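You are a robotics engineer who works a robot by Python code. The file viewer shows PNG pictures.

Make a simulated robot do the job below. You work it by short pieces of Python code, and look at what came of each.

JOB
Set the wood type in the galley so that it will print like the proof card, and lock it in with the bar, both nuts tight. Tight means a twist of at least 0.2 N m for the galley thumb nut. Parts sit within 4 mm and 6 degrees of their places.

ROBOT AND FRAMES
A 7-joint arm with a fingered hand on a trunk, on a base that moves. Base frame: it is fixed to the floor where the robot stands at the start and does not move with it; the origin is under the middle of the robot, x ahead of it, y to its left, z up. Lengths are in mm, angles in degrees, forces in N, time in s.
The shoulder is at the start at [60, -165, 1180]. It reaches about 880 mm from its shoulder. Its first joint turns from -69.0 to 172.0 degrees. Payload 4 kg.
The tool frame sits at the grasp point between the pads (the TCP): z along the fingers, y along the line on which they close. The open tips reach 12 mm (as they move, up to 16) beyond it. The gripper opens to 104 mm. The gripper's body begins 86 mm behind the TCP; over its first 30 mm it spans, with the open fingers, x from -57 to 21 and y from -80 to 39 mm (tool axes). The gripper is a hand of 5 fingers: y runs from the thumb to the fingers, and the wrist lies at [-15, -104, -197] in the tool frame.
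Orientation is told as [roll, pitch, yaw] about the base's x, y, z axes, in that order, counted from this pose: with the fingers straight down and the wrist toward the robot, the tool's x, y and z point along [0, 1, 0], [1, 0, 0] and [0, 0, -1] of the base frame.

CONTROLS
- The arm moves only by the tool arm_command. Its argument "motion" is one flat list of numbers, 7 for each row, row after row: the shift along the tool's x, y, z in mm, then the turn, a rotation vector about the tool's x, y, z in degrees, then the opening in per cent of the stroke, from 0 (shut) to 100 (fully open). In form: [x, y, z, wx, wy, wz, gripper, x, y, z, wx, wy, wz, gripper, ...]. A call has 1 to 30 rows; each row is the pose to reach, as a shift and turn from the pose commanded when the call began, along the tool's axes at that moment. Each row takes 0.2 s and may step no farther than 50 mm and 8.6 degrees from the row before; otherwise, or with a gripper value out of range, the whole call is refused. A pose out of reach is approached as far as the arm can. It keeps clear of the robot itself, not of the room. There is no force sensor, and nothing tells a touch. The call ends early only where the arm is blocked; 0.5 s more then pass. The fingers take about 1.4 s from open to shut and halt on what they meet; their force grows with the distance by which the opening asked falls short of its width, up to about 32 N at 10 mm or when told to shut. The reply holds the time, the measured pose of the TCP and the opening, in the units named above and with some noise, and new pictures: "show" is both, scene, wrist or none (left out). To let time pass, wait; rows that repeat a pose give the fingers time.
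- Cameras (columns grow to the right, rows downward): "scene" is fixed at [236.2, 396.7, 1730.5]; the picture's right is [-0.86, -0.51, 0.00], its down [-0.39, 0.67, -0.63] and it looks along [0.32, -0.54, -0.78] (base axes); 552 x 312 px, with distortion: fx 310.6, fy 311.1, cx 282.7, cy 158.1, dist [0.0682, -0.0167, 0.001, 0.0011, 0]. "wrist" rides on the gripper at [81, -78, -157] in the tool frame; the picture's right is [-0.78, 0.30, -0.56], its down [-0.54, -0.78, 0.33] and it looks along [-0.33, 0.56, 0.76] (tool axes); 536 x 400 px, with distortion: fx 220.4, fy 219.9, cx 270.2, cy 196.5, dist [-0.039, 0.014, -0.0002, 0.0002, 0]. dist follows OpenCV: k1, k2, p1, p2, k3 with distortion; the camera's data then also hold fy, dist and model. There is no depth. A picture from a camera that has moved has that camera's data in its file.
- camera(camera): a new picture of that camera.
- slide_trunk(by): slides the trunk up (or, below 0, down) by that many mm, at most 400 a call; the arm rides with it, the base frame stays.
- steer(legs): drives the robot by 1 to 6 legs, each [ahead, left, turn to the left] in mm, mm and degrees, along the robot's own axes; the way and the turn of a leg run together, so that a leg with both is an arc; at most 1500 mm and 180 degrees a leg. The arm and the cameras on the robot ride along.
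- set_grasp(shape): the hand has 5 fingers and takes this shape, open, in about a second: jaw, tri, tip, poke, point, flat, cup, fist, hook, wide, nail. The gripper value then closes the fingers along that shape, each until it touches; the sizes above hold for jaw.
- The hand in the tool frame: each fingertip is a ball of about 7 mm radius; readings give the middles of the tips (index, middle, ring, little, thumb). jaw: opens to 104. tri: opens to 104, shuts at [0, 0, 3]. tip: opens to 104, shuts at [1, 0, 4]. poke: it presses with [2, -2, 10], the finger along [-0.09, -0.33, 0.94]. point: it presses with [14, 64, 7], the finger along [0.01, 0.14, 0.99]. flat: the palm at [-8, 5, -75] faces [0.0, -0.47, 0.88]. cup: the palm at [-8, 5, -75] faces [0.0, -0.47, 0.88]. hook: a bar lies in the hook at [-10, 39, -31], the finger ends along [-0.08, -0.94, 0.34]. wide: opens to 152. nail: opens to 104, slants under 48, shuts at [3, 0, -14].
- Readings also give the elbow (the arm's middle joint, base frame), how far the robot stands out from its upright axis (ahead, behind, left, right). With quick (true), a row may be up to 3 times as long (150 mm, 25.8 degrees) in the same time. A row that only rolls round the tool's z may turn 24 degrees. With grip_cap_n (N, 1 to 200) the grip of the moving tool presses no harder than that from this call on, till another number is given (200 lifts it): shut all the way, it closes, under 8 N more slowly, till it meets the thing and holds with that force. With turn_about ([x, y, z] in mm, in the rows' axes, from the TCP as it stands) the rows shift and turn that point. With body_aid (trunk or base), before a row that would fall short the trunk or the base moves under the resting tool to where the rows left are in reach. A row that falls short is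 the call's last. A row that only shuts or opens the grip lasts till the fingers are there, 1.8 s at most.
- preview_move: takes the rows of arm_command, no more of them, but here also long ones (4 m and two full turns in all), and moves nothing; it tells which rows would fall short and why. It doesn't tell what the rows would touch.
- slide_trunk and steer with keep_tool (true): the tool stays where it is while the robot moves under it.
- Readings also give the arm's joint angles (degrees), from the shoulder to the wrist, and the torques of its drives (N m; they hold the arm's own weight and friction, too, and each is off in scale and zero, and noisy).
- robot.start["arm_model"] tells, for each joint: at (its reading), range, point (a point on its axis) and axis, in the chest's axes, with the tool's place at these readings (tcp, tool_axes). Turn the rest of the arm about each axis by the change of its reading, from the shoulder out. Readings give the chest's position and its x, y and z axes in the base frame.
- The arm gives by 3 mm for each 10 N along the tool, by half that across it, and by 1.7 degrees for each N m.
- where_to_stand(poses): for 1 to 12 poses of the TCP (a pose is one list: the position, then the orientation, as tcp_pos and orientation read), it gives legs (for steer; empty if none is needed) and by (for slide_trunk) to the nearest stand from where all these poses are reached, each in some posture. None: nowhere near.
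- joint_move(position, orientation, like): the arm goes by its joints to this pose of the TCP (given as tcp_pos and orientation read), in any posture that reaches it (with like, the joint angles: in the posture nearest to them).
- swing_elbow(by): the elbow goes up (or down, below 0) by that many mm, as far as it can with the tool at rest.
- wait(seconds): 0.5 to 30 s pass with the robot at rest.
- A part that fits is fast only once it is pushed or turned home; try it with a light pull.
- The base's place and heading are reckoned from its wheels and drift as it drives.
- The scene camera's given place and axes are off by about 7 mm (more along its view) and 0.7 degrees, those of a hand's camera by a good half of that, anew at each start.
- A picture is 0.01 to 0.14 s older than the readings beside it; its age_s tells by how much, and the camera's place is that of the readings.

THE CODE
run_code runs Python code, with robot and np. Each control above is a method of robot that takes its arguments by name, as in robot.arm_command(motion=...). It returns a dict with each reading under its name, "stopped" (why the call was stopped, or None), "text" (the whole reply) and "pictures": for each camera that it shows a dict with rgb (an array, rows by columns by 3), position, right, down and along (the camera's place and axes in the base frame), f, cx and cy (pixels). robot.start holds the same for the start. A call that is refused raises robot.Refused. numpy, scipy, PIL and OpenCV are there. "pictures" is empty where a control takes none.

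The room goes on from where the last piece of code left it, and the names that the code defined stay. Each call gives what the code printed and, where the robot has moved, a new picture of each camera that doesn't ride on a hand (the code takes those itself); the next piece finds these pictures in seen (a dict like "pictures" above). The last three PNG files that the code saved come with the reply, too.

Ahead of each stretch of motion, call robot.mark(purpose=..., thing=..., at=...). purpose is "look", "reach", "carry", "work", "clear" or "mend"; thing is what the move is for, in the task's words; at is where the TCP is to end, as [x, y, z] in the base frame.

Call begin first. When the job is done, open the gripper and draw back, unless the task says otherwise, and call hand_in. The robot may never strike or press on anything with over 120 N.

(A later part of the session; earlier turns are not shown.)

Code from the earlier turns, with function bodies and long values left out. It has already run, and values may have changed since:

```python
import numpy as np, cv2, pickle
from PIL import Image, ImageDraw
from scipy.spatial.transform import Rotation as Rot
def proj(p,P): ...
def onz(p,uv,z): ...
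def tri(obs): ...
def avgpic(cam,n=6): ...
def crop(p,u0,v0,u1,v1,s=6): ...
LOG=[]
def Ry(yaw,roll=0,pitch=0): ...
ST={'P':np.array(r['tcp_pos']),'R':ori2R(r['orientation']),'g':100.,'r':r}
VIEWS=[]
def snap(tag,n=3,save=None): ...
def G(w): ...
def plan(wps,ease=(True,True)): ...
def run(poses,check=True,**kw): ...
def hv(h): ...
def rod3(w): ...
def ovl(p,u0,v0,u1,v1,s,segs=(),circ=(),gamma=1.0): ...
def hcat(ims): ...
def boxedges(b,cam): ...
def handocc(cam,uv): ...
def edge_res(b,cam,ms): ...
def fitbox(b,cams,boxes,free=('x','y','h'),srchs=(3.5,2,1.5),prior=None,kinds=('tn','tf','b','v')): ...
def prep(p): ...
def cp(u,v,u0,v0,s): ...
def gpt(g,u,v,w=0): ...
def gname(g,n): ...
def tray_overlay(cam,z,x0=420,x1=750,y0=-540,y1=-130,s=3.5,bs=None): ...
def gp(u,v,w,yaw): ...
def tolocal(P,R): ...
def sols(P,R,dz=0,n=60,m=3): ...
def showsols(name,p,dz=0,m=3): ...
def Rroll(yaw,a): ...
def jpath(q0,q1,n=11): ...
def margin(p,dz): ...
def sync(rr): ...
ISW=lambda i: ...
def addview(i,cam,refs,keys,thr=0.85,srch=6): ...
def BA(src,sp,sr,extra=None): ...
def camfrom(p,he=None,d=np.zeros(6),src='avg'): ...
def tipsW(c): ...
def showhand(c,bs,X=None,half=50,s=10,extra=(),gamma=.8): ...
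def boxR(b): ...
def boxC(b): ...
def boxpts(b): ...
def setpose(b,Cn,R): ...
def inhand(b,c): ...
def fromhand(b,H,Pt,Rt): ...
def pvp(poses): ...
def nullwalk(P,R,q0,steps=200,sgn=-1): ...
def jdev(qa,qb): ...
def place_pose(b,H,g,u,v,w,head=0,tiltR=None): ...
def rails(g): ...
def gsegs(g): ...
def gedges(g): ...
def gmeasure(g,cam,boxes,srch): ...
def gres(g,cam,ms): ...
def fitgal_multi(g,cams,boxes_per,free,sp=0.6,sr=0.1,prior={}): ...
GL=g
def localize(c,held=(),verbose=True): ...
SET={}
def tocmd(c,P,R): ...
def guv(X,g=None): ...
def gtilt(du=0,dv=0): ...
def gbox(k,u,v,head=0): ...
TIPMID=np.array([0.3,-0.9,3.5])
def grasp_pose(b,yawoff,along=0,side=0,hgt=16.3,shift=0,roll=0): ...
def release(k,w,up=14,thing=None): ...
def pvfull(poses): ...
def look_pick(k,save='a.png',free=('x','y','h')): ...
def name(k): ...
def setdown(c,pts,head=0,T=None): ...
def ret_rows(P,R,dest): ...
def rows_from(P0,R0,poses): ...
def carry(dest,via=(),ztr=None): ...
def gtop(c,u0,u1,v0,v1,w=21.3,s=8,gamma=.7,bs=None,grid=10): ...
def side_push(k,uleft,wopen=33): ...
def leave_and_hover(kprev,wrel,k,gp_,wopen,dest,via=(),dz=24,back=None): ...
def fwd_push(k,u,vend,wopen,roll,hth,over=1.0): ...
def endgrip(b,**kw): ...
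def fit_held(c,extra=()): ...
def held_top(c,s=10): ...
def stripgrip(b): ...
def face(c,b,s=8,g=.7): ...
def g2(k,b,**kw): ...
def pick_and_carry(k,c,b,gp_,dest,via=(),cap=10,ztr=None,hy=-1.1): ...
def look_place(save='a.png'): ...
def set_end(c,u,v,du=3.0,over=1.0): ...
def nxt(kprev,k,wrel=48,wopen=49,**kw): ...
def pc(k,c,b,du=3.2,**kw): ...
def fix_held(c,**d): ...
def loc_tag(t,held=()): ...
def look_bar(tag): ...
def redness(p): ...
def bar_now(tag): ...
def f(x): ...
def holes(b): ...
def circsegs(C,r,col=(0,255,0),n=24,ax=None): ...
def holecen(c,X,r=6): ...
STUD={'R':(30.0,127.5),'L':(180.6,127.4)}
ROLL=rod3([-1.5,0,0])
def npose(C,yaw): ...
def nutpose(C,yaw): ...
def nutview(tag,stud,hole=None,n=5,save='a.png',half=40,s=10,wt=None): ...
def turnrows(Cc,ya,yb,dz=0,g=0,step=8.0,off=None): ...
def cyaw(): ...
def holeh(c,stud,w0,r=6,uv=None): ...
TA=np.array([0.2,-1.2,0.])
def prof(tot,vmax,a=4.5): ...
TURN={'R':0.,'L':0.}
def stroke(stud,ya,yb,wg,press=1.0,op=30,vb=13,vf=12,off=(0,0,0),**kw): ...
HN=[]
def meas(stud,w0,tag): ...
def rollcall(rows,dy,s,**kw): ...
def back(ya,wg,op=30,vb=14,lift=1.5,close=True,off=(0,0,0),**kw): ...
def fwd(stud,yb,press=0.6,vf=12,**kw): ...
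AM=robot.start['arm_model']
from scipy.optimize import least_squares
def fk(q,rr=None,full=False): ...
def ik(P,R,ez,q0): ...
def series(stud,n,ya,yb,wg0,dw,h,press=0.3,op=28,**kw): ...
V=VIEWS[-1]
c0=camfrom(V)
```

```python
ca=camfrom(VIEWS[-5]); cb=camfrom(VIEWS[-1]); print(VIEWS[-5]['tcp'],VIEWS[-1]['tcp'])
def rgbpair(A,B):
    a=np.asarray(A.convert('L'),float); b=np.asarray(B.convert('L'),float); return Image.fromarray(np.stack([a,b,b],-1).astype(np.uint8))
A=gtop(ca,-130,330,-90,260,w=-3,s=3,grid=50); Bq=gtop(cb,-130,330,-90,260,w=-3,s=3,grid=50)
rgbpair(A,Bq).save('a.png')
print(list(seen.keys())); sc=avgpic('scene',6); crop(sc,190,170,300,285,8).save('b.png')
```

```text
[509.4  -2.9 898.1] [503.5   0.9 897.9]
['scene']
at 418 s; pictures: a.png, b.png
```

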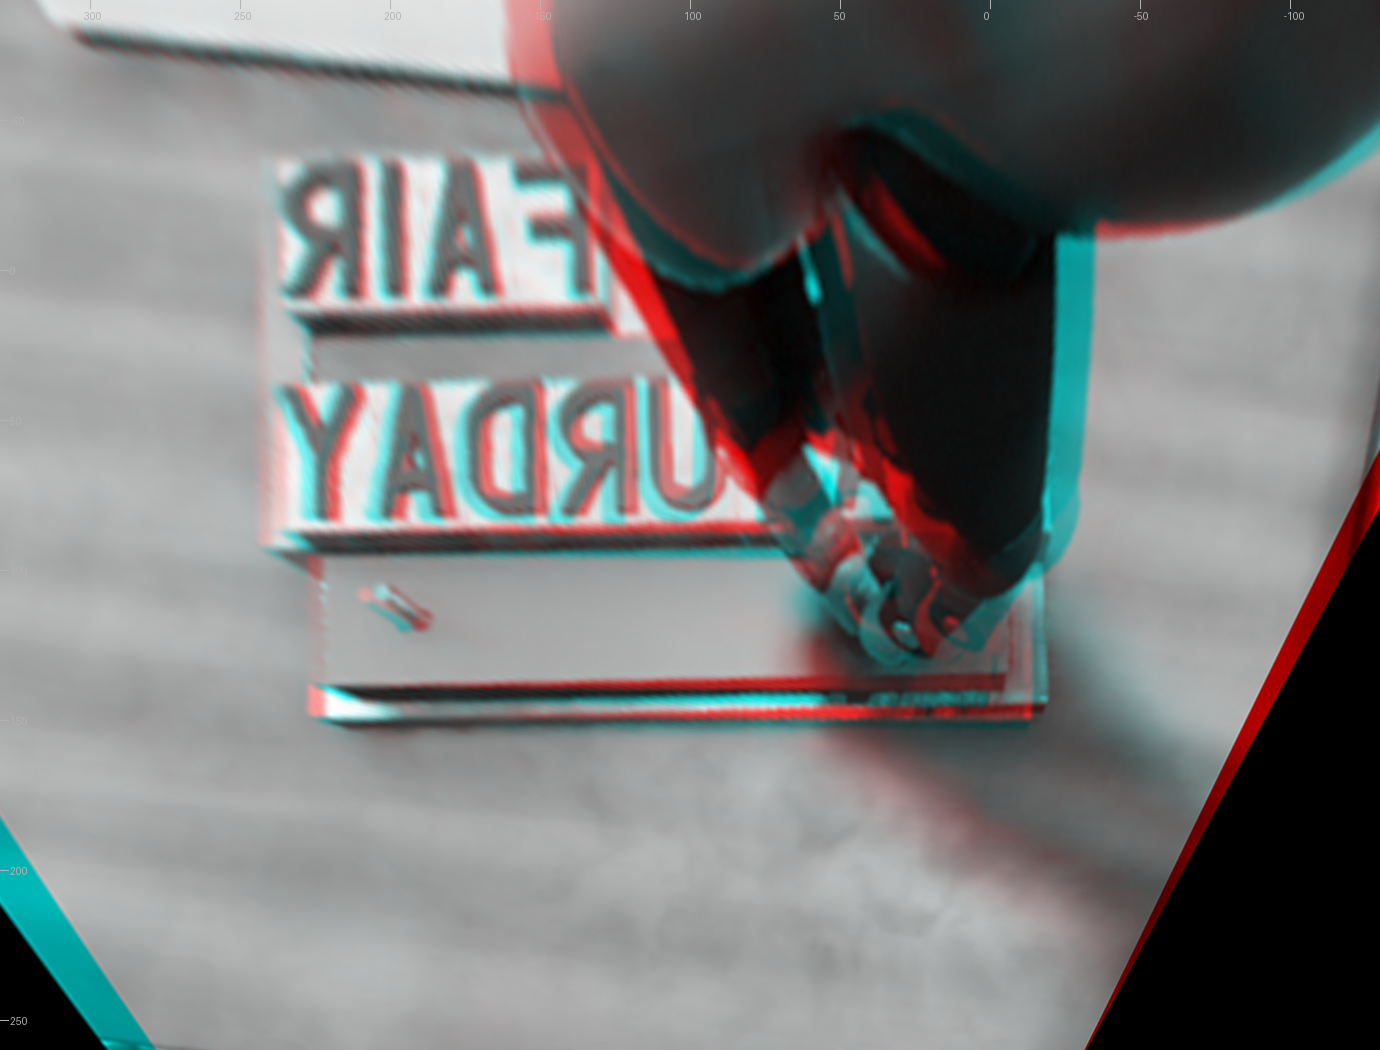

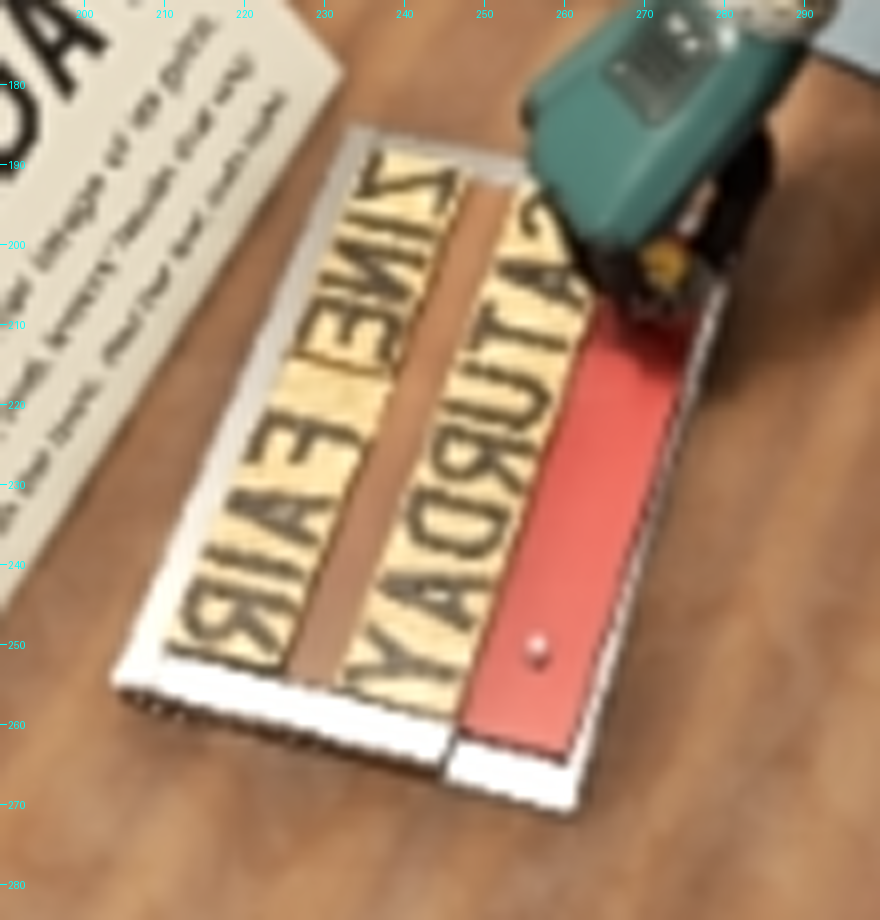

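```python
robot.mark(purpose='mend',thing='galley thumb nut',at=[float(v) for v in ST['P']])
rr=run([(ST['P'],ST['R'],G(38))]); print(rr['joint torques'],rr['fingertips'])
V=snap('R_open2',n=6); c0=camfrom(V); c=localize(c0)
h=holeh(c,'R',27); print(h)
hcat([showhand(c,[SET['bar']],X=gpt(GL,*STUD['R'],22),half=45,s=9,gamma=.7,extra=circsegs(gpt(GL,*STUD['R'],h[0]),13)+circsegs(gpt(GL,*STUD['R'],h[0]),3,(0,255,255))),showhand(c,[],X=gpt(GL,*STUD['R'],22),half=45,s=9,gamma=.6)]).save('a.png')
gtop(c,-15,225,-10,160,s=6,bs=[b for k,b in SET.items() if b['H']>20]).save('b.png')
```

```text
t 419.1 tcp [508.8, -1.6, 898.0] [1.7, -0.8, 68.0] w 40.7 err [-0.1  2.1  0.3] rows 1
[14.66, -0.55, 7.9, 3.24, -0.19, 0.53, -0.27] [[0.5, 27.2, 4.4], [-8.5, -3.2, -47.1], [-25.1, -8.2, -55.5], [-35.4, -7.9, -62.0], [-0.3, -26.9, 3.4]]
loc [25] [-3.85  0.57  0.05  0.46  0.18 -0.96] dTCP [-3.57  0.15  0.1 ]
(np.float64(28.365989441825), np.float64(3.535260662458624), array([275.34371685, 241.82367027]))
at 419 s; pictures: scene, a.png, b.png
```

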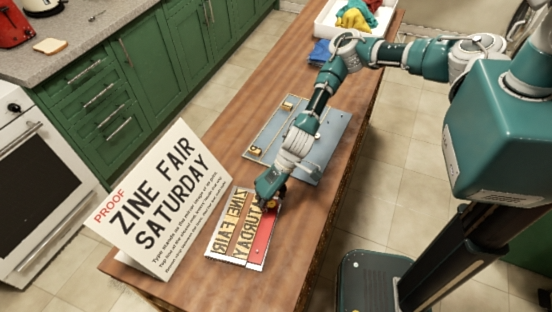

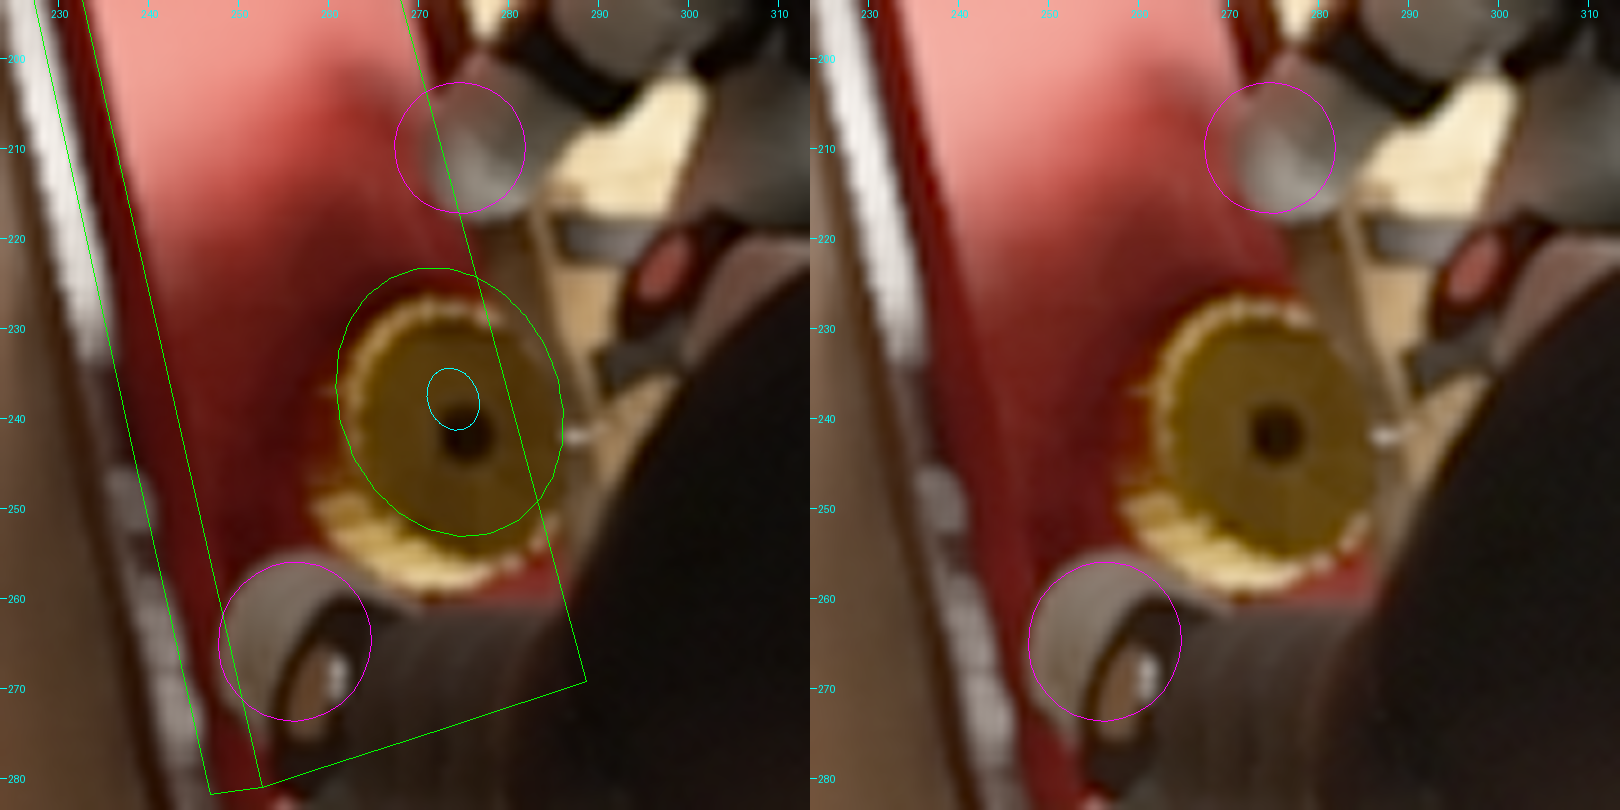

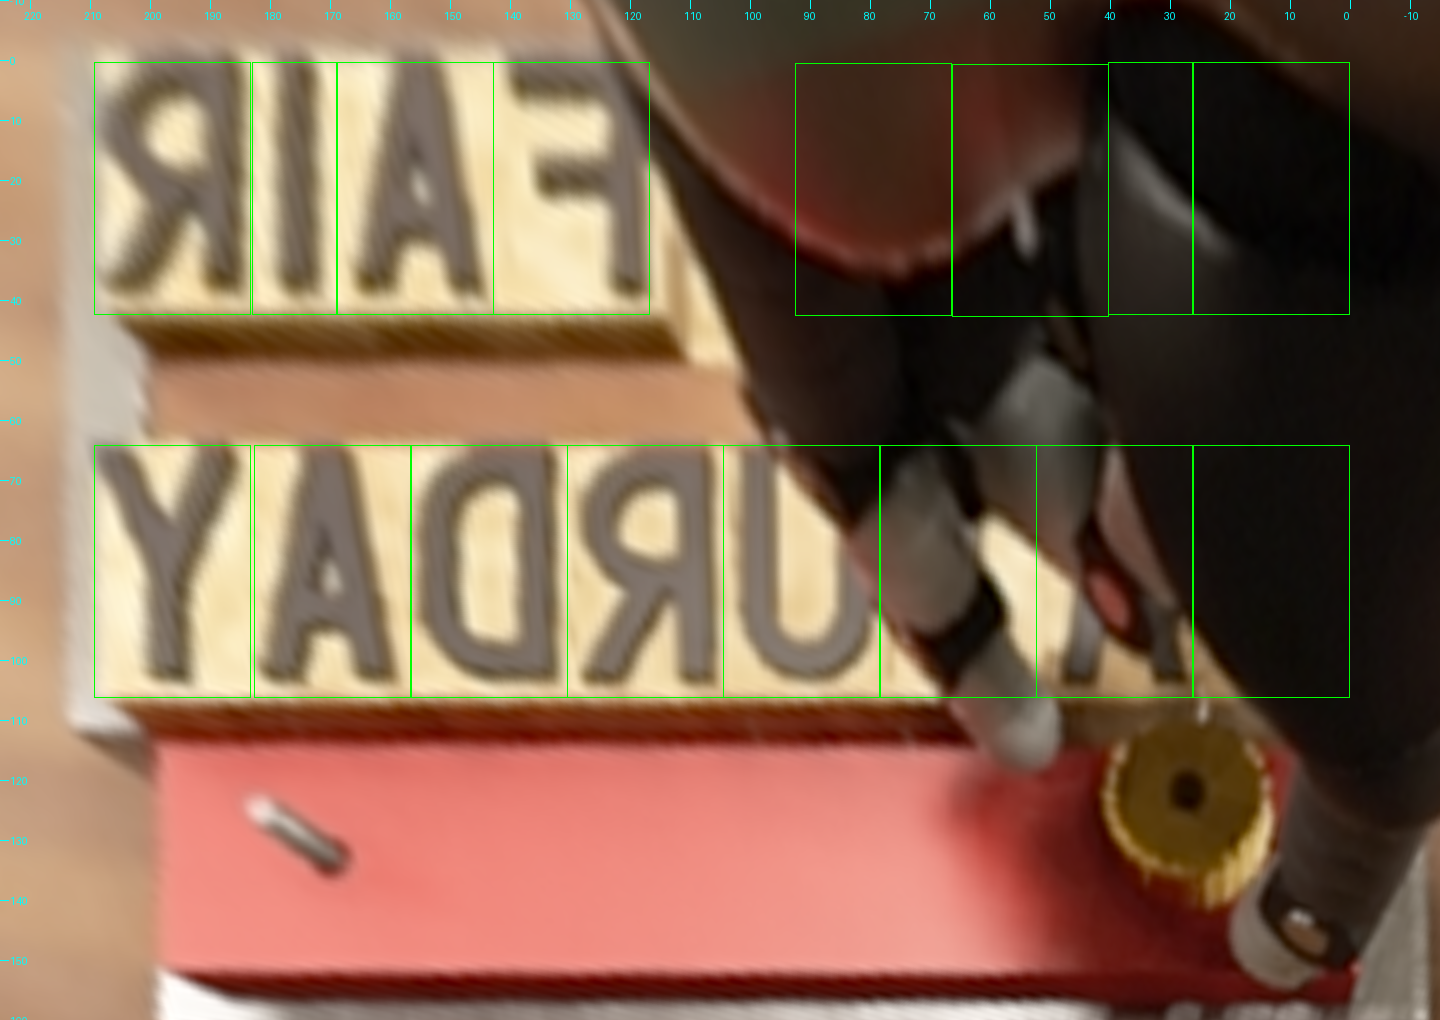

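```python
def movegal(dx,dy,dh,about):
    Q=rod3([0,0,dh])[:2,:2]; ab=np.array(about[:2])
    for o in [GL]+list(SET.values()):
        p=ab+Q@(np.array([o['x'],o['y']])-ab)+[dx,dy]; o['x'],o['y']=float(p[0]),float(p[1]); o['h']+=dh
def sample(c,X):
    uv=proj(c,X).astype(np.float32); g=cv2.GaussianBlur(c['rgb'].astype(np.float32).mean(2),(0,0),.6)
    return cv2.remap(g,uv[...,0],uv[...,1],cv2.INTER_LINEAR)
cref=localize(camfrom(VIEWS[-6])); print(VIEWS[-6]['tag'],VIEWS[-6]['tcp'])
UU,VV=np.meshgrid(np.arange(92,208,.5),np.arange(66,105,.5)); U2,V2=np.meshgrid(np.arange(130,208,.5),np.arange(1,41,.5))
pts=np.r_[np.c_[UU.ravel(),VV.ravel()],np.c_[U2.ravel(),V2.ravel()]]; pts=pts[:len(pts)//100*100]
U_,V_=hv(GL['h']); Xg=(gpt(GL,0,0,21.6)+pts[:,:1]*V_-pts[:,1:]*U_).reshape(-1,100,3); ref=sample(cref,Xg); ref=(ref-ref.mean())/ref.std()
ab=gpt(GL,*STUD['R'],0)
def f(x):
    X=(Xg-ab)@rod3([0,0,x[2]]).T+ab+[x[0],x[1],0]; s=sample(c0,X); return ((s-s.mean())/s.std()-ref).ravel()
best=min([least_squares(f,x0,diff_step=None,x_scale=[1,1,.3],jac=lambda x:np.stack([(f(x+e)-f(x-e))/(2*e.sum()) for e in np.diag([.15,.15,.05])],1)) for x0 in ([4,-3,1.],[3,-2,.5],[5,-4,1.5])],key=lambda s:s.cost)
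print(best.x.round(2),np.sqrt(2*best.cost/ref.size))
hh=holecen(c0,ab+[best.x[0],best.x[1],27.3]); print(hh,(onz(c0,hh[None],GL['z']+27.3)[0]-ab).round(2))
```

```text
loc [28] [-0.01 -0.24  0.03 -0.07  0.01  0.09] dTCP [-0.09 -0.27 -0.03]
R_s [509.4  -2.9 898.1]
[ 4.65 -2.69  1.42] 0.20041014
[275.34371685 241.82367027] [ 5.62 -3.07 27.3 ]
at 419 s; pictures: none, as the robot has not moved
```

```python
GL0=dict(GL); movegal(5.0,-2.85,1.42,ab)
c=localize(camfrom(VIEWS[-1])); print(holeh(c,'R',27.3))
LG=[r for r in LOG if r.get('joint torques') is not None and r.get('shape')=='tip']; print(len(LG))
def linkframes(q,rr):
    Ca=np.array(rr['chest axes']).T; R=np.eye(3); out=[]
    for i in range(7):
        a=np.array(AM['axis'][i]); a=a/np.linalg.norm(a); R=R@rod3(a*(q[i]-AM['at'][i])); out.append(Ca@R)
    return out
def greg(rr):
    q=rr['joint angles']; P,R,pts,axs=fk(q,rr,full=True); Rs=linkframes(q,rr); Y=np.zeros((7,21)); z=np.array([0,0,1.])
    for i in range(7):
        for j in range(i,7):
            for k in range(3): Y[i,3*j+k]=axs[i]@np.cross(Rs[j][:,k],z)
    return Y
def jac(rr,at):
    P,R,pts,axs=fk(rr['joint angles'],rr,full=True); X=P+R@at
    return np.array([np.r_[np.cross(a,X-p)/1000,a] for p,a in zip(pts,axs)])
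Ys=np.array([greg(r) for r in LG]); Ts=np.array([r['joint torques'] for r in LG]); Qs=np.array([r['joint angles'] for r in LG])
sg=np.r_[np.zeros((1,7)),np.tanh(np.diff(Qs,axis=0)/1.0)]
free=np.array([r['t']<275.9 or r['gripper_width']>27 for r in LG]); sig=np.array([.7,.7,.5,.4,.15,.15,.07])
def gm(x,Y,s=0): return (Y@x[:21])*(1+x[21:28])+x[28:35]+x[35:42]*s
s_=least_squares(lambda x:np.r_[((gm(x,Ys[free],sg[free])-Ts[free])/sig).ravel(),x[:21]*.01,x[21:28]/.05],np.zeros(42),loss='soft_l1'); GX=s_.x
res=Ts-gm(GX,Ys,sg); print('sd',res[free].std(0).round(2),'fric',GX[35:].round(2),'scale',GX[21:28].round(2),free.sum())
SG=res[free].std(0)
def wrench(rr,base=0,n=1):
    """wrench that the hand puts on the world: F (N), M (N m), base axes"""
    d=np.array(rr['joint torques'])-gm(GX,greg(rr))-base; J=jac(rr,np.array([0.2,-1.2,3.5]))
    A=np.r_[J/SG[:,None],np.diag([1/30,1/30,1/30,1/.15,1/.15,1/3.])]; w=np.linalg.lstsq(A,np.r_[d/SG,np.zeros(6)],rcond=None)[0]
    return w,np.sqrt(np.diag(np.linalg.inv(A.T@A)))
for r in LG:
    if r['t']>273: w,sd=wrench(r); print(r['t'],round(r['orientation'][2]),r['gripper_width'],w[:3].round(1),w[3:].round(2))
print(sd.round(2))
```

```text
loc [24] [ 0.05 -0.05  0.39  0.01 -0.02  0.04] dTCP [0.09 0.03 0.44]
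(np.float64(28.560991671103828), np.float64(0.43142301798789223), array([275.34371685, 241.82367027]))
147
sd [0.55 0.78 0.34 0.37 0.18 0.12 0.06] fric [-0.02  0.12 -0.05  0.04 -0.01 -0.04 -0.02] scale [-0.01  0.15 -0.13 -0.3   0.07 -0.01 -0.  ] 122
273.9 -175 20.7 [-0.1 -0.2  0.7] [-0.02 -0.04 -0.06]
275.0 -175 20.7 [-0.6  0.1 -0.7] [-0.02 -0.05  0.03]
275.8 -175 20.7 [0.7 0.2 0.4] [-0.03 -0.01  0.14]
277.4 140 20.7 [ 0.  -0.1  1.1] [ 0.01 -0.05 -0.04]
278.6 108 20.3 [-0.3  0.7 -2.9] [-0.02 -0.04 -0.12]
280.2 65 20.2 [-0.4  1.1 -2.2] [-0.05 -0.02 -0.14]
285.7 62 20.3 [-2.3  2.9  0.5] [-0.07  0.07 -0.13]
292.2 62 20.2 [ 1.1  2.4 -2. ] [-0.05 -0.02  0.03]
298.8 62 20.4 [-0.2  3.7 -1. ] [-0.06 -0.06 -0.11]
303.8 180 20.3 [-1.3 -0.6 -2.1] [ 0.01 -0.02 -0.01]
308.6 -45 20.7 [ 1.5  1.1 -3.4] [-0.03  0.05 -0.06]
315.5 -180 21.6 [ 0.4 -0.4 -3.3] [0.03 0.04 0.06]
320.6 -45 19.1 [ 1.3  1.1 -6.4] [-0.01 -0.01 -0.11]
325.1 100 31.6 [ 0.3  2.1 -2.3] [-0.    0.02 -0.03]
327.6 100 31.6 [ 0.5 -0.1 -1.1] [-0.   -0.   -0.06]
328.8 100 31.6 [ 0.6 -0.1 -0.2] [-0.01 -0.01 -0.06]
332.1 66 31.6 [ 0.3  2.1 -2.4] [-0.01 -0.01 -0.06]
333.9 66 31.6 [-0.3  1.3 -1.2] [-0.03 -0.04 -0.06]
337.8 143 20.3 [-0.6 -0.3  0.8] [ 0.02  0.01 -0.04]
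340.0 66 18.5 [-0.4  0.1 -0.5] [-0.05  0.02 -0.1 ]
345.8 66 19.7 [-0.5  0.4  0.6] [-0.03 -0.01 -0.1 ]
352.1 66 18.4 [-2.8 -1.8 -0.1] [ 0.01 -0.   -0.15]
358.0 66 18.9 [-1.6 -2.   1.6] [-0.07 -0.02 -0.13]
364.0 66 19.4 [-1.4  0.4 -0.4] [-0.08 -0.   -0.15]
369.8 66 20.2 [ 0.1 -3.8  0. ] [ 0.03 -0.05 -0.08]
375.8 66 19.5 [-1.1 -1.2  2. ] [-0.    0.02 -0.09]
381.4 66 19.7 [-1.7 -2.2  1.6] [-0.04 -0.01 -0.03]
387.2 66 18.8 [-1.5 -2.5  1.9] [-0.07 -0.01  0.02]
393.2 66 18.9 [-1.3  0.   0.5] [ 0.03  0.04 -0.1 ]
399.2 68 16.8 [ 6.4 -7.6  2.7] [ 0.04 -0.09 -0.03]
405.3 68 10.0 [ 6.5 -8.6  2.2] [ 0.03 -0.11  0.12]
411.5 68 2.1 [  6.1 -10.1   2.7] [ 0.01 -0.12  0.17]
417.8 68 9.2 [ 5.6 -8.   3.8] [-0.01 -0.13  0.09]
419.1 68 40.7 [-0.4 -0.2 -0.2] [-0.04 -0.    0.03]
[0.74 1.31 1.29 0.14 0.14 0.12]
at 419 s; pictures: none, as the robot has not moved
```

```python
def recentre(stud,ya,wg,op,bias=(1.0,0.9)):
    Cc=ST['P']+ST['R']@TA; P1,R1=npose(gpt(GL,*STUD[stud],wg)-[bias[0],bias[1],0],ya); P1=P1+R1@(TIPMID-TA)*[1,1,0]
    y=cyaw(); ps=[]; C1=P1+R1@TA; r0=Rot.from_matrix(ST['R']); dv=(Rot.from_matrix(R1)*r0.inv()).as_rotvec()
    for a in prof(ya-y,8.0,a=4.0):
        t=a/(ya-y); R=Rot.from_rotvec(dv*t).as_matrix()@ST['R']; C=Cc+(C1-Cc)*np.array([min(1,2.5*t),min(1,2.5*t),t]); ps.append((C-R@TA,R,G(op)))
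    return run(ps)
robot.mark(purpose='work',thing='galley thumb nut',at=[float(v) for v in gpt(GL,*STUD['R'],27.5)])
rr=recentre('R',128,23.8,34); print(rr['joint angles'],wrench(rr)[0].round(2))
V=snap('R_open3',n=6); c=localize(camfrom(V)); h=holeh(c,'R',27.3); print(h,'centre',guv(c['Pt']+c['Rt']@TA).round(2),[guv(t).round(1) for t in tipsW(c)])
cA=localize(camfrom(VIEWS[-2]),verbose=False); X,res_=tri([(cA,np.array([275.34,241.82])),(c,h[2])]); print('tri',guv(X).round(2),res_)
hcat([showhand(c,[SET['bar']],X=gpt(GL,*STUD['R'],22),half=45,s=9,gamma=.7,extra=circsegs(gpt(GL,*STUD['R'],h[0]),13)+circsegs(gpt(GL,*STUD['R'],h[0]),3,(0,255,255))),showhand(c,[],X=gpt(GL,*STUD['R'],22),half=45,s=9,gamma=.6)]).save('a.png')
```

```text
t 421.9 tcp [513.6, -7.4, 897.5] [0.2, -1.7, 127.9] w 33.2 err [0.3 0.1 0.6] rows 9
[70.5, 31.5, -99.1, 80.7, 115.6, -50.5, -73.7] [-0.19 -0.53  0.79  0.01  0.01  0.03]
loc [33] [-0.18 -0.18 -0.34 -0.01  0.07 -0.08] dTCP [-0.21 -0.22 -0.37]
(np.float64(27.484077199787222), np.float64(0.5438183987375067), array([270.14369499, 236.12505279])) centre [ 28.66 128.48  27.15] [array([ 51.9, 138. ,  23.4]), array([  6.7, 119.7,  23.4])]
tri [ 29.58 127.05  27.88] [0.0865074411106001, 0.08712787845759562]
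at 422 s; pictures: scene, a.png
```

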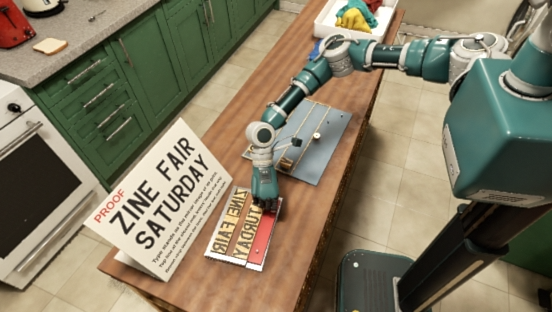

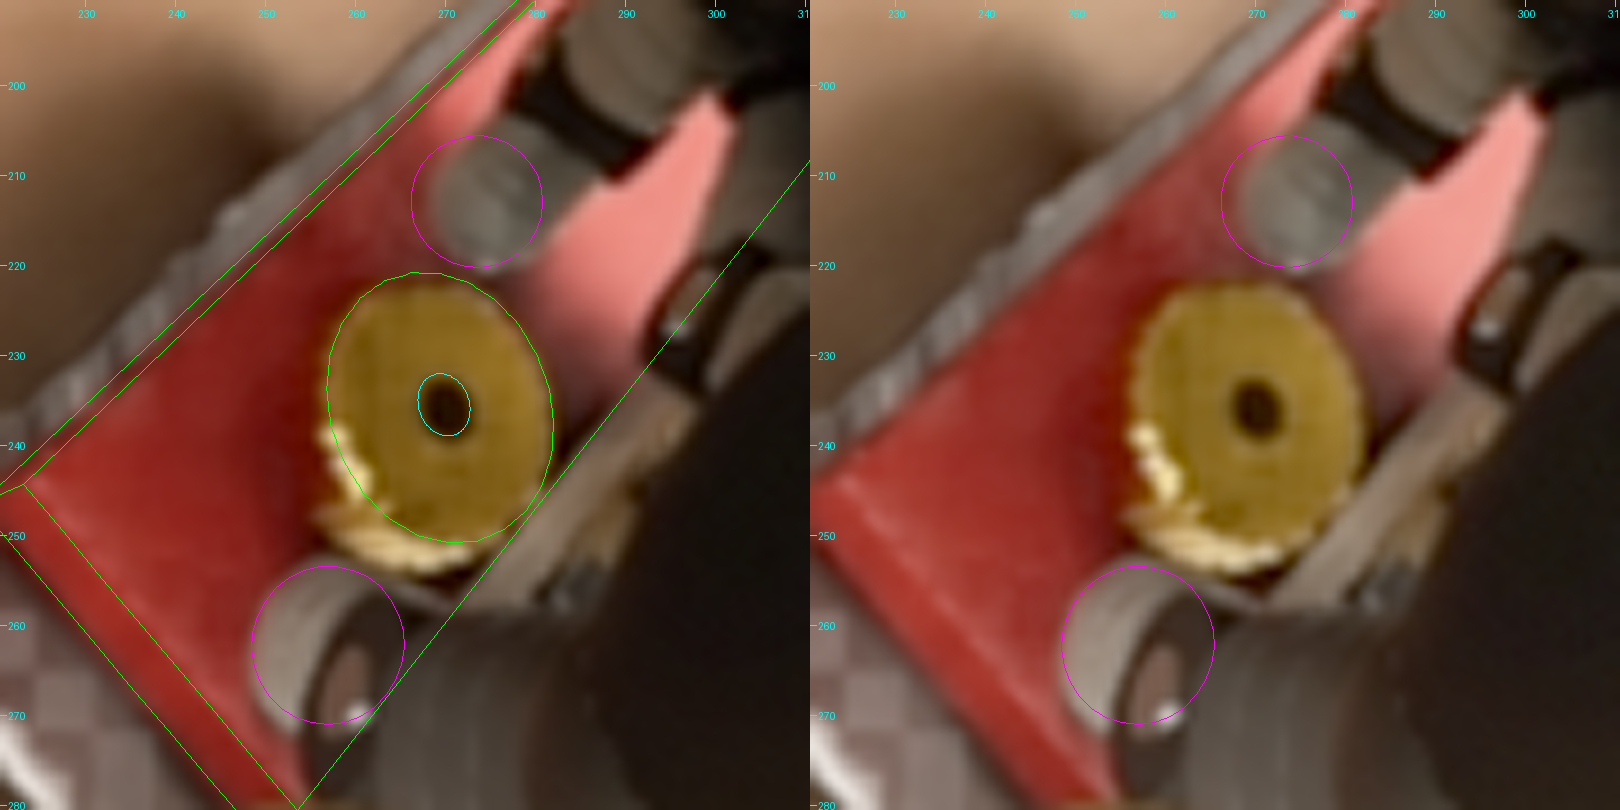

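```python
P1=ST['P']+0.8*(gpt(GL,29.6,127.05,0)-gpt(GL,28.66,128.48,0))
rr=run([(P1,ST['R'],G(29)),(P1,ST['R'],0)],grip_cap_n=28); 
def tw_report(tag,rr):
    w,_=wrench(rr); V=snap(tag,n=3); c=camfrom(V)
    print(tag,'yaw %.1f meas %.1f'%(cyaw(),rr['orientation'][2]),'w',rr['gripper_width'],'F',w[:3].round(1),'M',w[3:].round(2),'t7',rr['joint torques'][6],'tips',rr['fingertips'][0],rr['fingertips'][4],'err',(np.array(rr['tcp_pos'])-ST['P']).round(1))
    return w,ovl(c,238,200,302,272,8,gamma=.65)
ims=[]; w,I=tw_report('tw0',rr); ims.append(I)
def twist(stud,d,**kw):
    n=max(1,int(np.ceil(d/5))); Cc=ST['P']+ST['R']@TA; ps=turnrows(Cc,cyaw(),cyaw()-d,step=d/n+1e-6)
    m=rows_from(ST['P'],ST['R'],ps); rr=robot.arm_command(motion=m,**kw); ST['P'],ST['R'],ST['g']=ps[-1]; ST['r']=rr; LOG.append(rr); TURN[stud]+=d
    if rr['stopped']: print(rr['text']); raise RuntimeError('stopped')
    return rr
for k in range(2):
    rr=twist('R',10); w,I=tw_report('tw',rr); ims.append(I)
    if w[5]<-0.35 or np.hypot(w[0],w[1])>6: break
hcat(ims).save('a.png')
```

```text
t 423.6 tcp [515.6, -6.6, 895.8] [0.2, -1.7, 127.9] w 18.4 err [ 1.4 -0.2 -1.1] rows 2
tw0 yaw 128.0 meas 127.9 w 18.4 F [ 0.2 -0.8  0.6] M [-0.02 -0.01 -0.04] t7 -0.19 tips [0.7, 14.6, 3.2] [0.0, -18.9, 3.0] err [ 1.4 -0.2 -1.1]
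tw yaw 118.0 meas 118.0 w 17.7 F [ 1.7 -0.   2.2] M [-0.03 -0.   -0.06] t7 -0.22 tips [0.7, 14.6, 3.2] [-3.6, -18.0, 1.3] err [ 0.  -1.5 -0.8]
tw yaw 108.0 meas 108.1 w 17.0 F [-1.9 -2.5  3.1] M [-0.01  0.   -0.29] t7 0.1 tips [0.2, 13.7, 4.3] [-3.6, -18.0, 1.3] err [ 3.7 -0.5 -0.5]
at 425 s; pictures: scene, a.png
```

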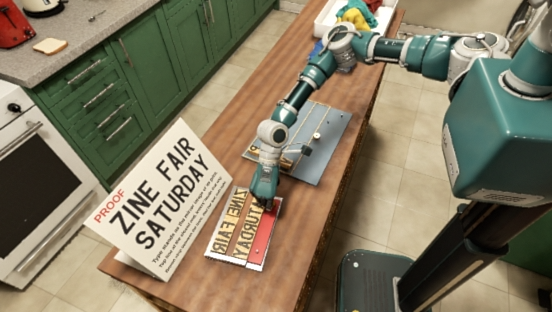

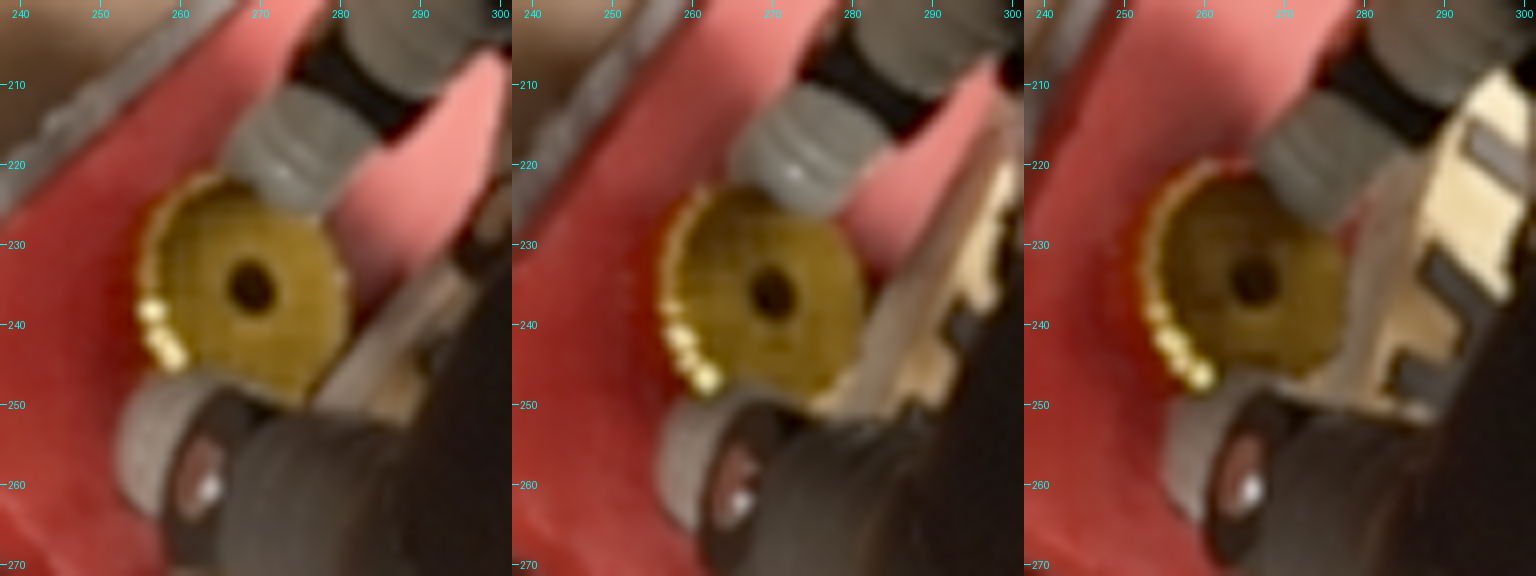

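```python
W=[]
for k in range(4):
    rr=robot.wait(seconds=0.5); ST['r']=rr; LOG.append(rr); w,_=wrench(rr); W.append(w)
    print(rr['t'],w.round(2),rr['joint torques'],rr['tcp_pos'],rr['orientation'],rr['gripper_width'],rr['fingertips'][0],rr['fingertips'][4])
print(np.mean(W,0).round(2))
w,I=tw_report('tw_hold',rr); hcat([ims[0],ims[2],I]).save('a.png')
c=localize(camfrom(VIEWS[-1])); print(holeh(c,'R',27.3),[guv(t).round(1) for t in tipsW(c)])
```

```text
425.8 [-2.64 -1.72  3.22 -0.    0.02 -0.16] [16.7, -0.75, 8.38, 3.52, 1.09, 0.2, 0.03] [518.3, -6.8, 896.5] [-0.2, -1.8, 108.1] 16.9 [0.2, 13.7, 4.3] [-3.6, -18.0, 1.3]
426.3 [-2.79 -2.25  2.77 -0.01  0.07 -0.16] [16.8, -1.1, 7.73, 3.24, 1.32, 0.03, 0.05] [518.8, -6.8, 896.5] [-0.4, -1.9, 108.3] 16.9 [0.2, 13.7, 4.3] [-1.8, -17.8, 2.0]
426.8 [-3.36 -2.32  3.23 -0.02  0.05 -0.2 ] [16.65, -1.17, 7.88, 3.58, 1.32, 0.0, 0.11] [518.8, -6.8, 896.5] [-0.4, -1.9, 108.3] 16.9 [0.2, 13.7, 4.3] [-1.8, -17.8, 2.0]
427.4 [-3.74 -2.28  3.34 -0.02  0.07 -0.22] [16.35, -1.38, 7.98, 3.67, 1.42, -0.05, 0.15] [517.5, -5.5, 895.7] [-0.4, -1.9, 108.3] 17.0 [-0.4, 14.8, 4.5] [-1.8, -17.8, 2.0]
[-3.13 -2.14  3.14 -0.01  0.05 -0.19]
tw_hold yaw 108.0 meas 108.3 w 17.0 F [-3.7 -2.3  3.3] M [-0.02  0.07 -0.22] t7 0.15 tips [-0.4, 14.8, 4.5] [-1.8, -17.8, 2.0] err [ 2.9  0.8 -1.2]
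loc [24] [-0.21 -0.05 -0.07  0.03  0.01 -0.04] dTCP [-0.16  0.   -0.02]
(np.float64(27.353214561103176), np.float64(0.2524766771755667), array([265.87224497, 233.66611749])) [array([ 45.9, 124.2,  22.7]), array([ 13.3, 121.8,  24.2])]
at 427 s; pictures: scene, a.png
```

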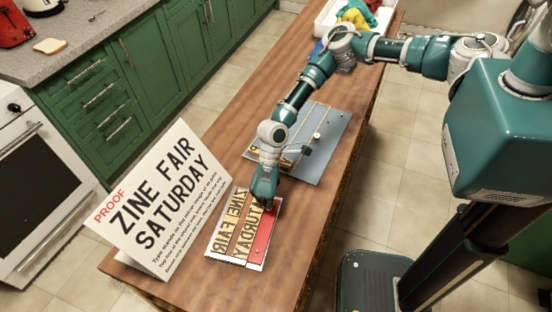

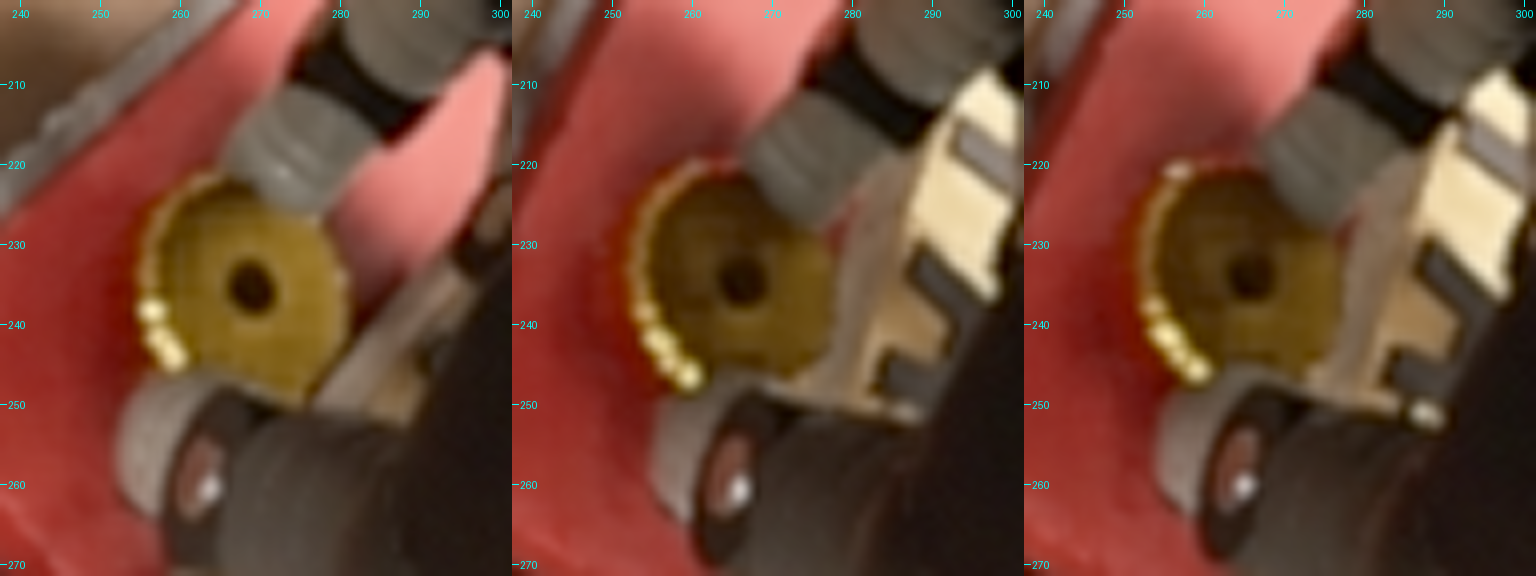

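```python
robot.mark(purpose='clear',thing='galley thumb nut',at=[float(v) for v in ST['P']+[0,0,18]])
ps=[(ST['P'],ST['R'],G(36))]+turnrows(ST['P']+ST['R']@TA,cyaw(),118,dz=18,g=G(44),step=5)
rr=run(ps); print(wrench(rr)[0].round(2))
rr=robot.set_grasp(shape='tri'); ST['r']=rr; LOG.append(rr); ST['g']=100; print(rr['text'])
V=snap('tri_open',n=4,save='a.png')
```

```text
t 429.5 tcp [516.9, -7.1, 915.4] [-0.1, -1.6, 118.2] w 44.2 err [ 2.5 -0.8  0.5] rows 4
[ 0.04 -0.73  0.84 -0.04  0.02 -0.  ]
t: 430.4
tcp_pos: [517.0, -6.9, 915.4]
orientation: [-0.1, -1.6, 118.2]
gripper_width: 97.3
shape: tri
fingertips: [[7.5, 58.3, 3.4], [-8.9, 54.8, 4.6], [-25.4, -7.0, -55.6], [-36.1, -8.0, -62.1], [0.0, -59.2, 1.7]]
joint angles: [73.9, 34.5, -102.0, 87.2, 112.4, -42.9, -60.6]
joint torques: [17.29, -1.31, 7.96, 2.38, 0.77, 0.43, -0.21]
elbow: [500.0, -382.7, 1234.4]
trunk travel left (down, up): [-811.0, 99.0]
robot x, y, heading: [55.8, -189.4, 22.0]
stands out: [578.0, 240.0, 240.0, 418.0]
chest position: [60.7, -193.4, 1315.1]
chest axes: [[0.9272, 0.3744, -0.0029], [-0.3744, 0.9273, 0.0021], [0.0035, -0.0009, 1.0]]
at 430 s; pictures: scene, a.png
```

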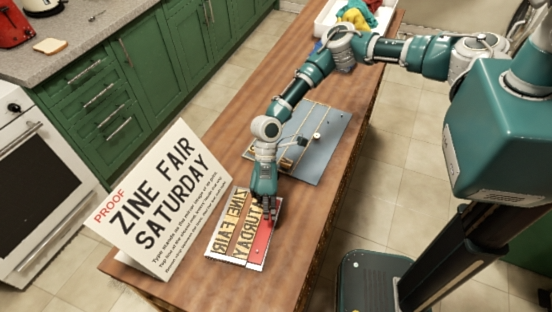

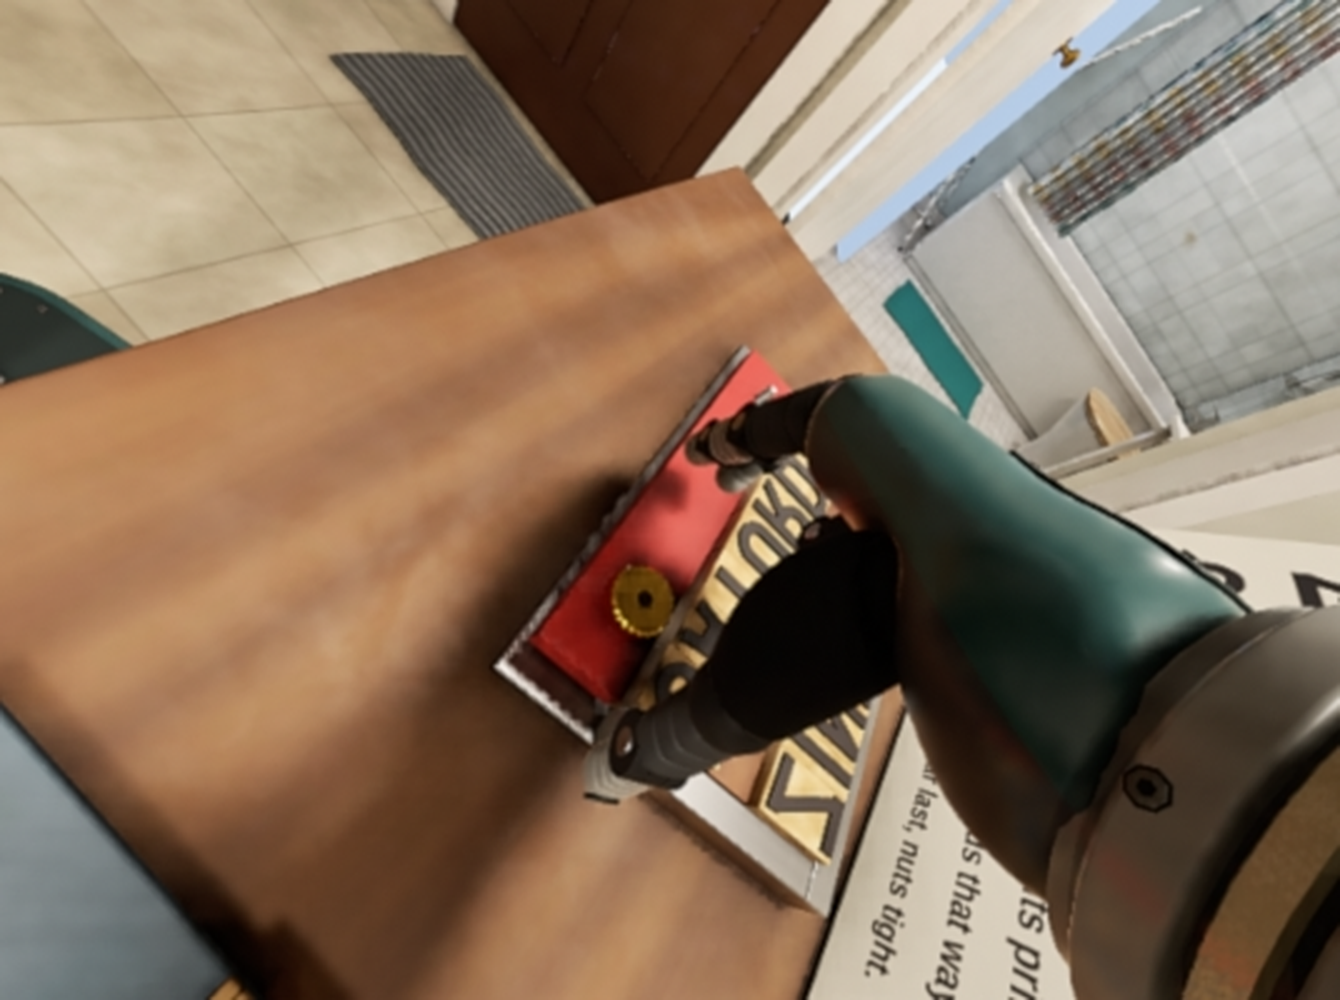

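```python
TA_tip=TA.copy(); TA_tri=np.array([-0.5,0.1,0.]); TA=TA_tri
def tripose(stud,yaw,wg,bias=(1.3,0.0)):
    R=Ry(yaw)@ROLL; return gpt(GL,*STUD[stud],wg)-[bias[0],bias[1],0]-R@(TA_tri+[0,0,3.5]),R
STUD['R']=(29.8,127.3)
P1,R1=tripose('R',134,37); P2,R2=tripose('R',134,23.8)
ps=plan([(P1,R1,G(37),14,4),(P2,R2,G(35),8,0)]); print(len(ps),[(round(p[2]),round(guv(p[0])[2]-3.5)) for p in ps])
robot.mark(purpose='reach',thing='galley thumb nut',at=[float(v) for v in P2])
rr=run(ps); print(rr['fingertips'],wrench(rr)[0].round(2))
V=snap('R_tri',n=6); c=localize(camfrom(V)); h=holeh(c,'R',27.3); print(h,'centre',guv(c['Pt']+c['Rt']@TA).round(2),[guv(c['Pt']+c['Rt']@c['tips'][i]).round(1) for i in (0,1,4)])
hcat([showhand(c,[SET['bar']],X=gpt(GL,*STUD['R'],22),half=45,s=9,gamma=.7,extra=circsegs(gpt(GL,*STUD['R'],h[0]),13)+circsegs(gpt(GL,*STUD['R'],h[0]),3,(0,255,255))),showhand(c,[],X=gpt(GL,*STUD['R'],22),half=45,s=9,gamma=.6)]).save('a.png')
```

```text
9 [(91, 41), (82, 40), (73, 40), (64, 39), (55, 38), (47, 37), (40, 35), (35, 31), (34, 24)]
t 432.8 tcp [514.4, -7.1, 895.9] [0.2, -1.8, 134.1] w 34.4 err [ 0.8  1.2 -0.9] rows 9
[[8.3, 22.1, 3.5], [-9.3, 23.3, 3.6], [-25.3, -6.9, -55.5], [-36.1, -8.0, -62.1], [-0.3, -24.4, 3.1]] [ 0.34 -0.51  0.71 -0.01 -0.03 -0.07]
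loc [22] [-0.15  0.11 -0.06  0.01  0.07 -0.26] dTCP [ 0.19  0.13 -0.05]
(np.float64(27.633395485652496), np.float64(0.42730535072076586), array([270.05837328, 234.63076721])) centre [ 29.72 127.03  26.46] [array([ 45.2, 145.1,  23.7]), array([ 54.4, 130. ,  23.6]), array([  8. , 115.9,  22.6])]
at 433 s; pictures: scene, a.png
```

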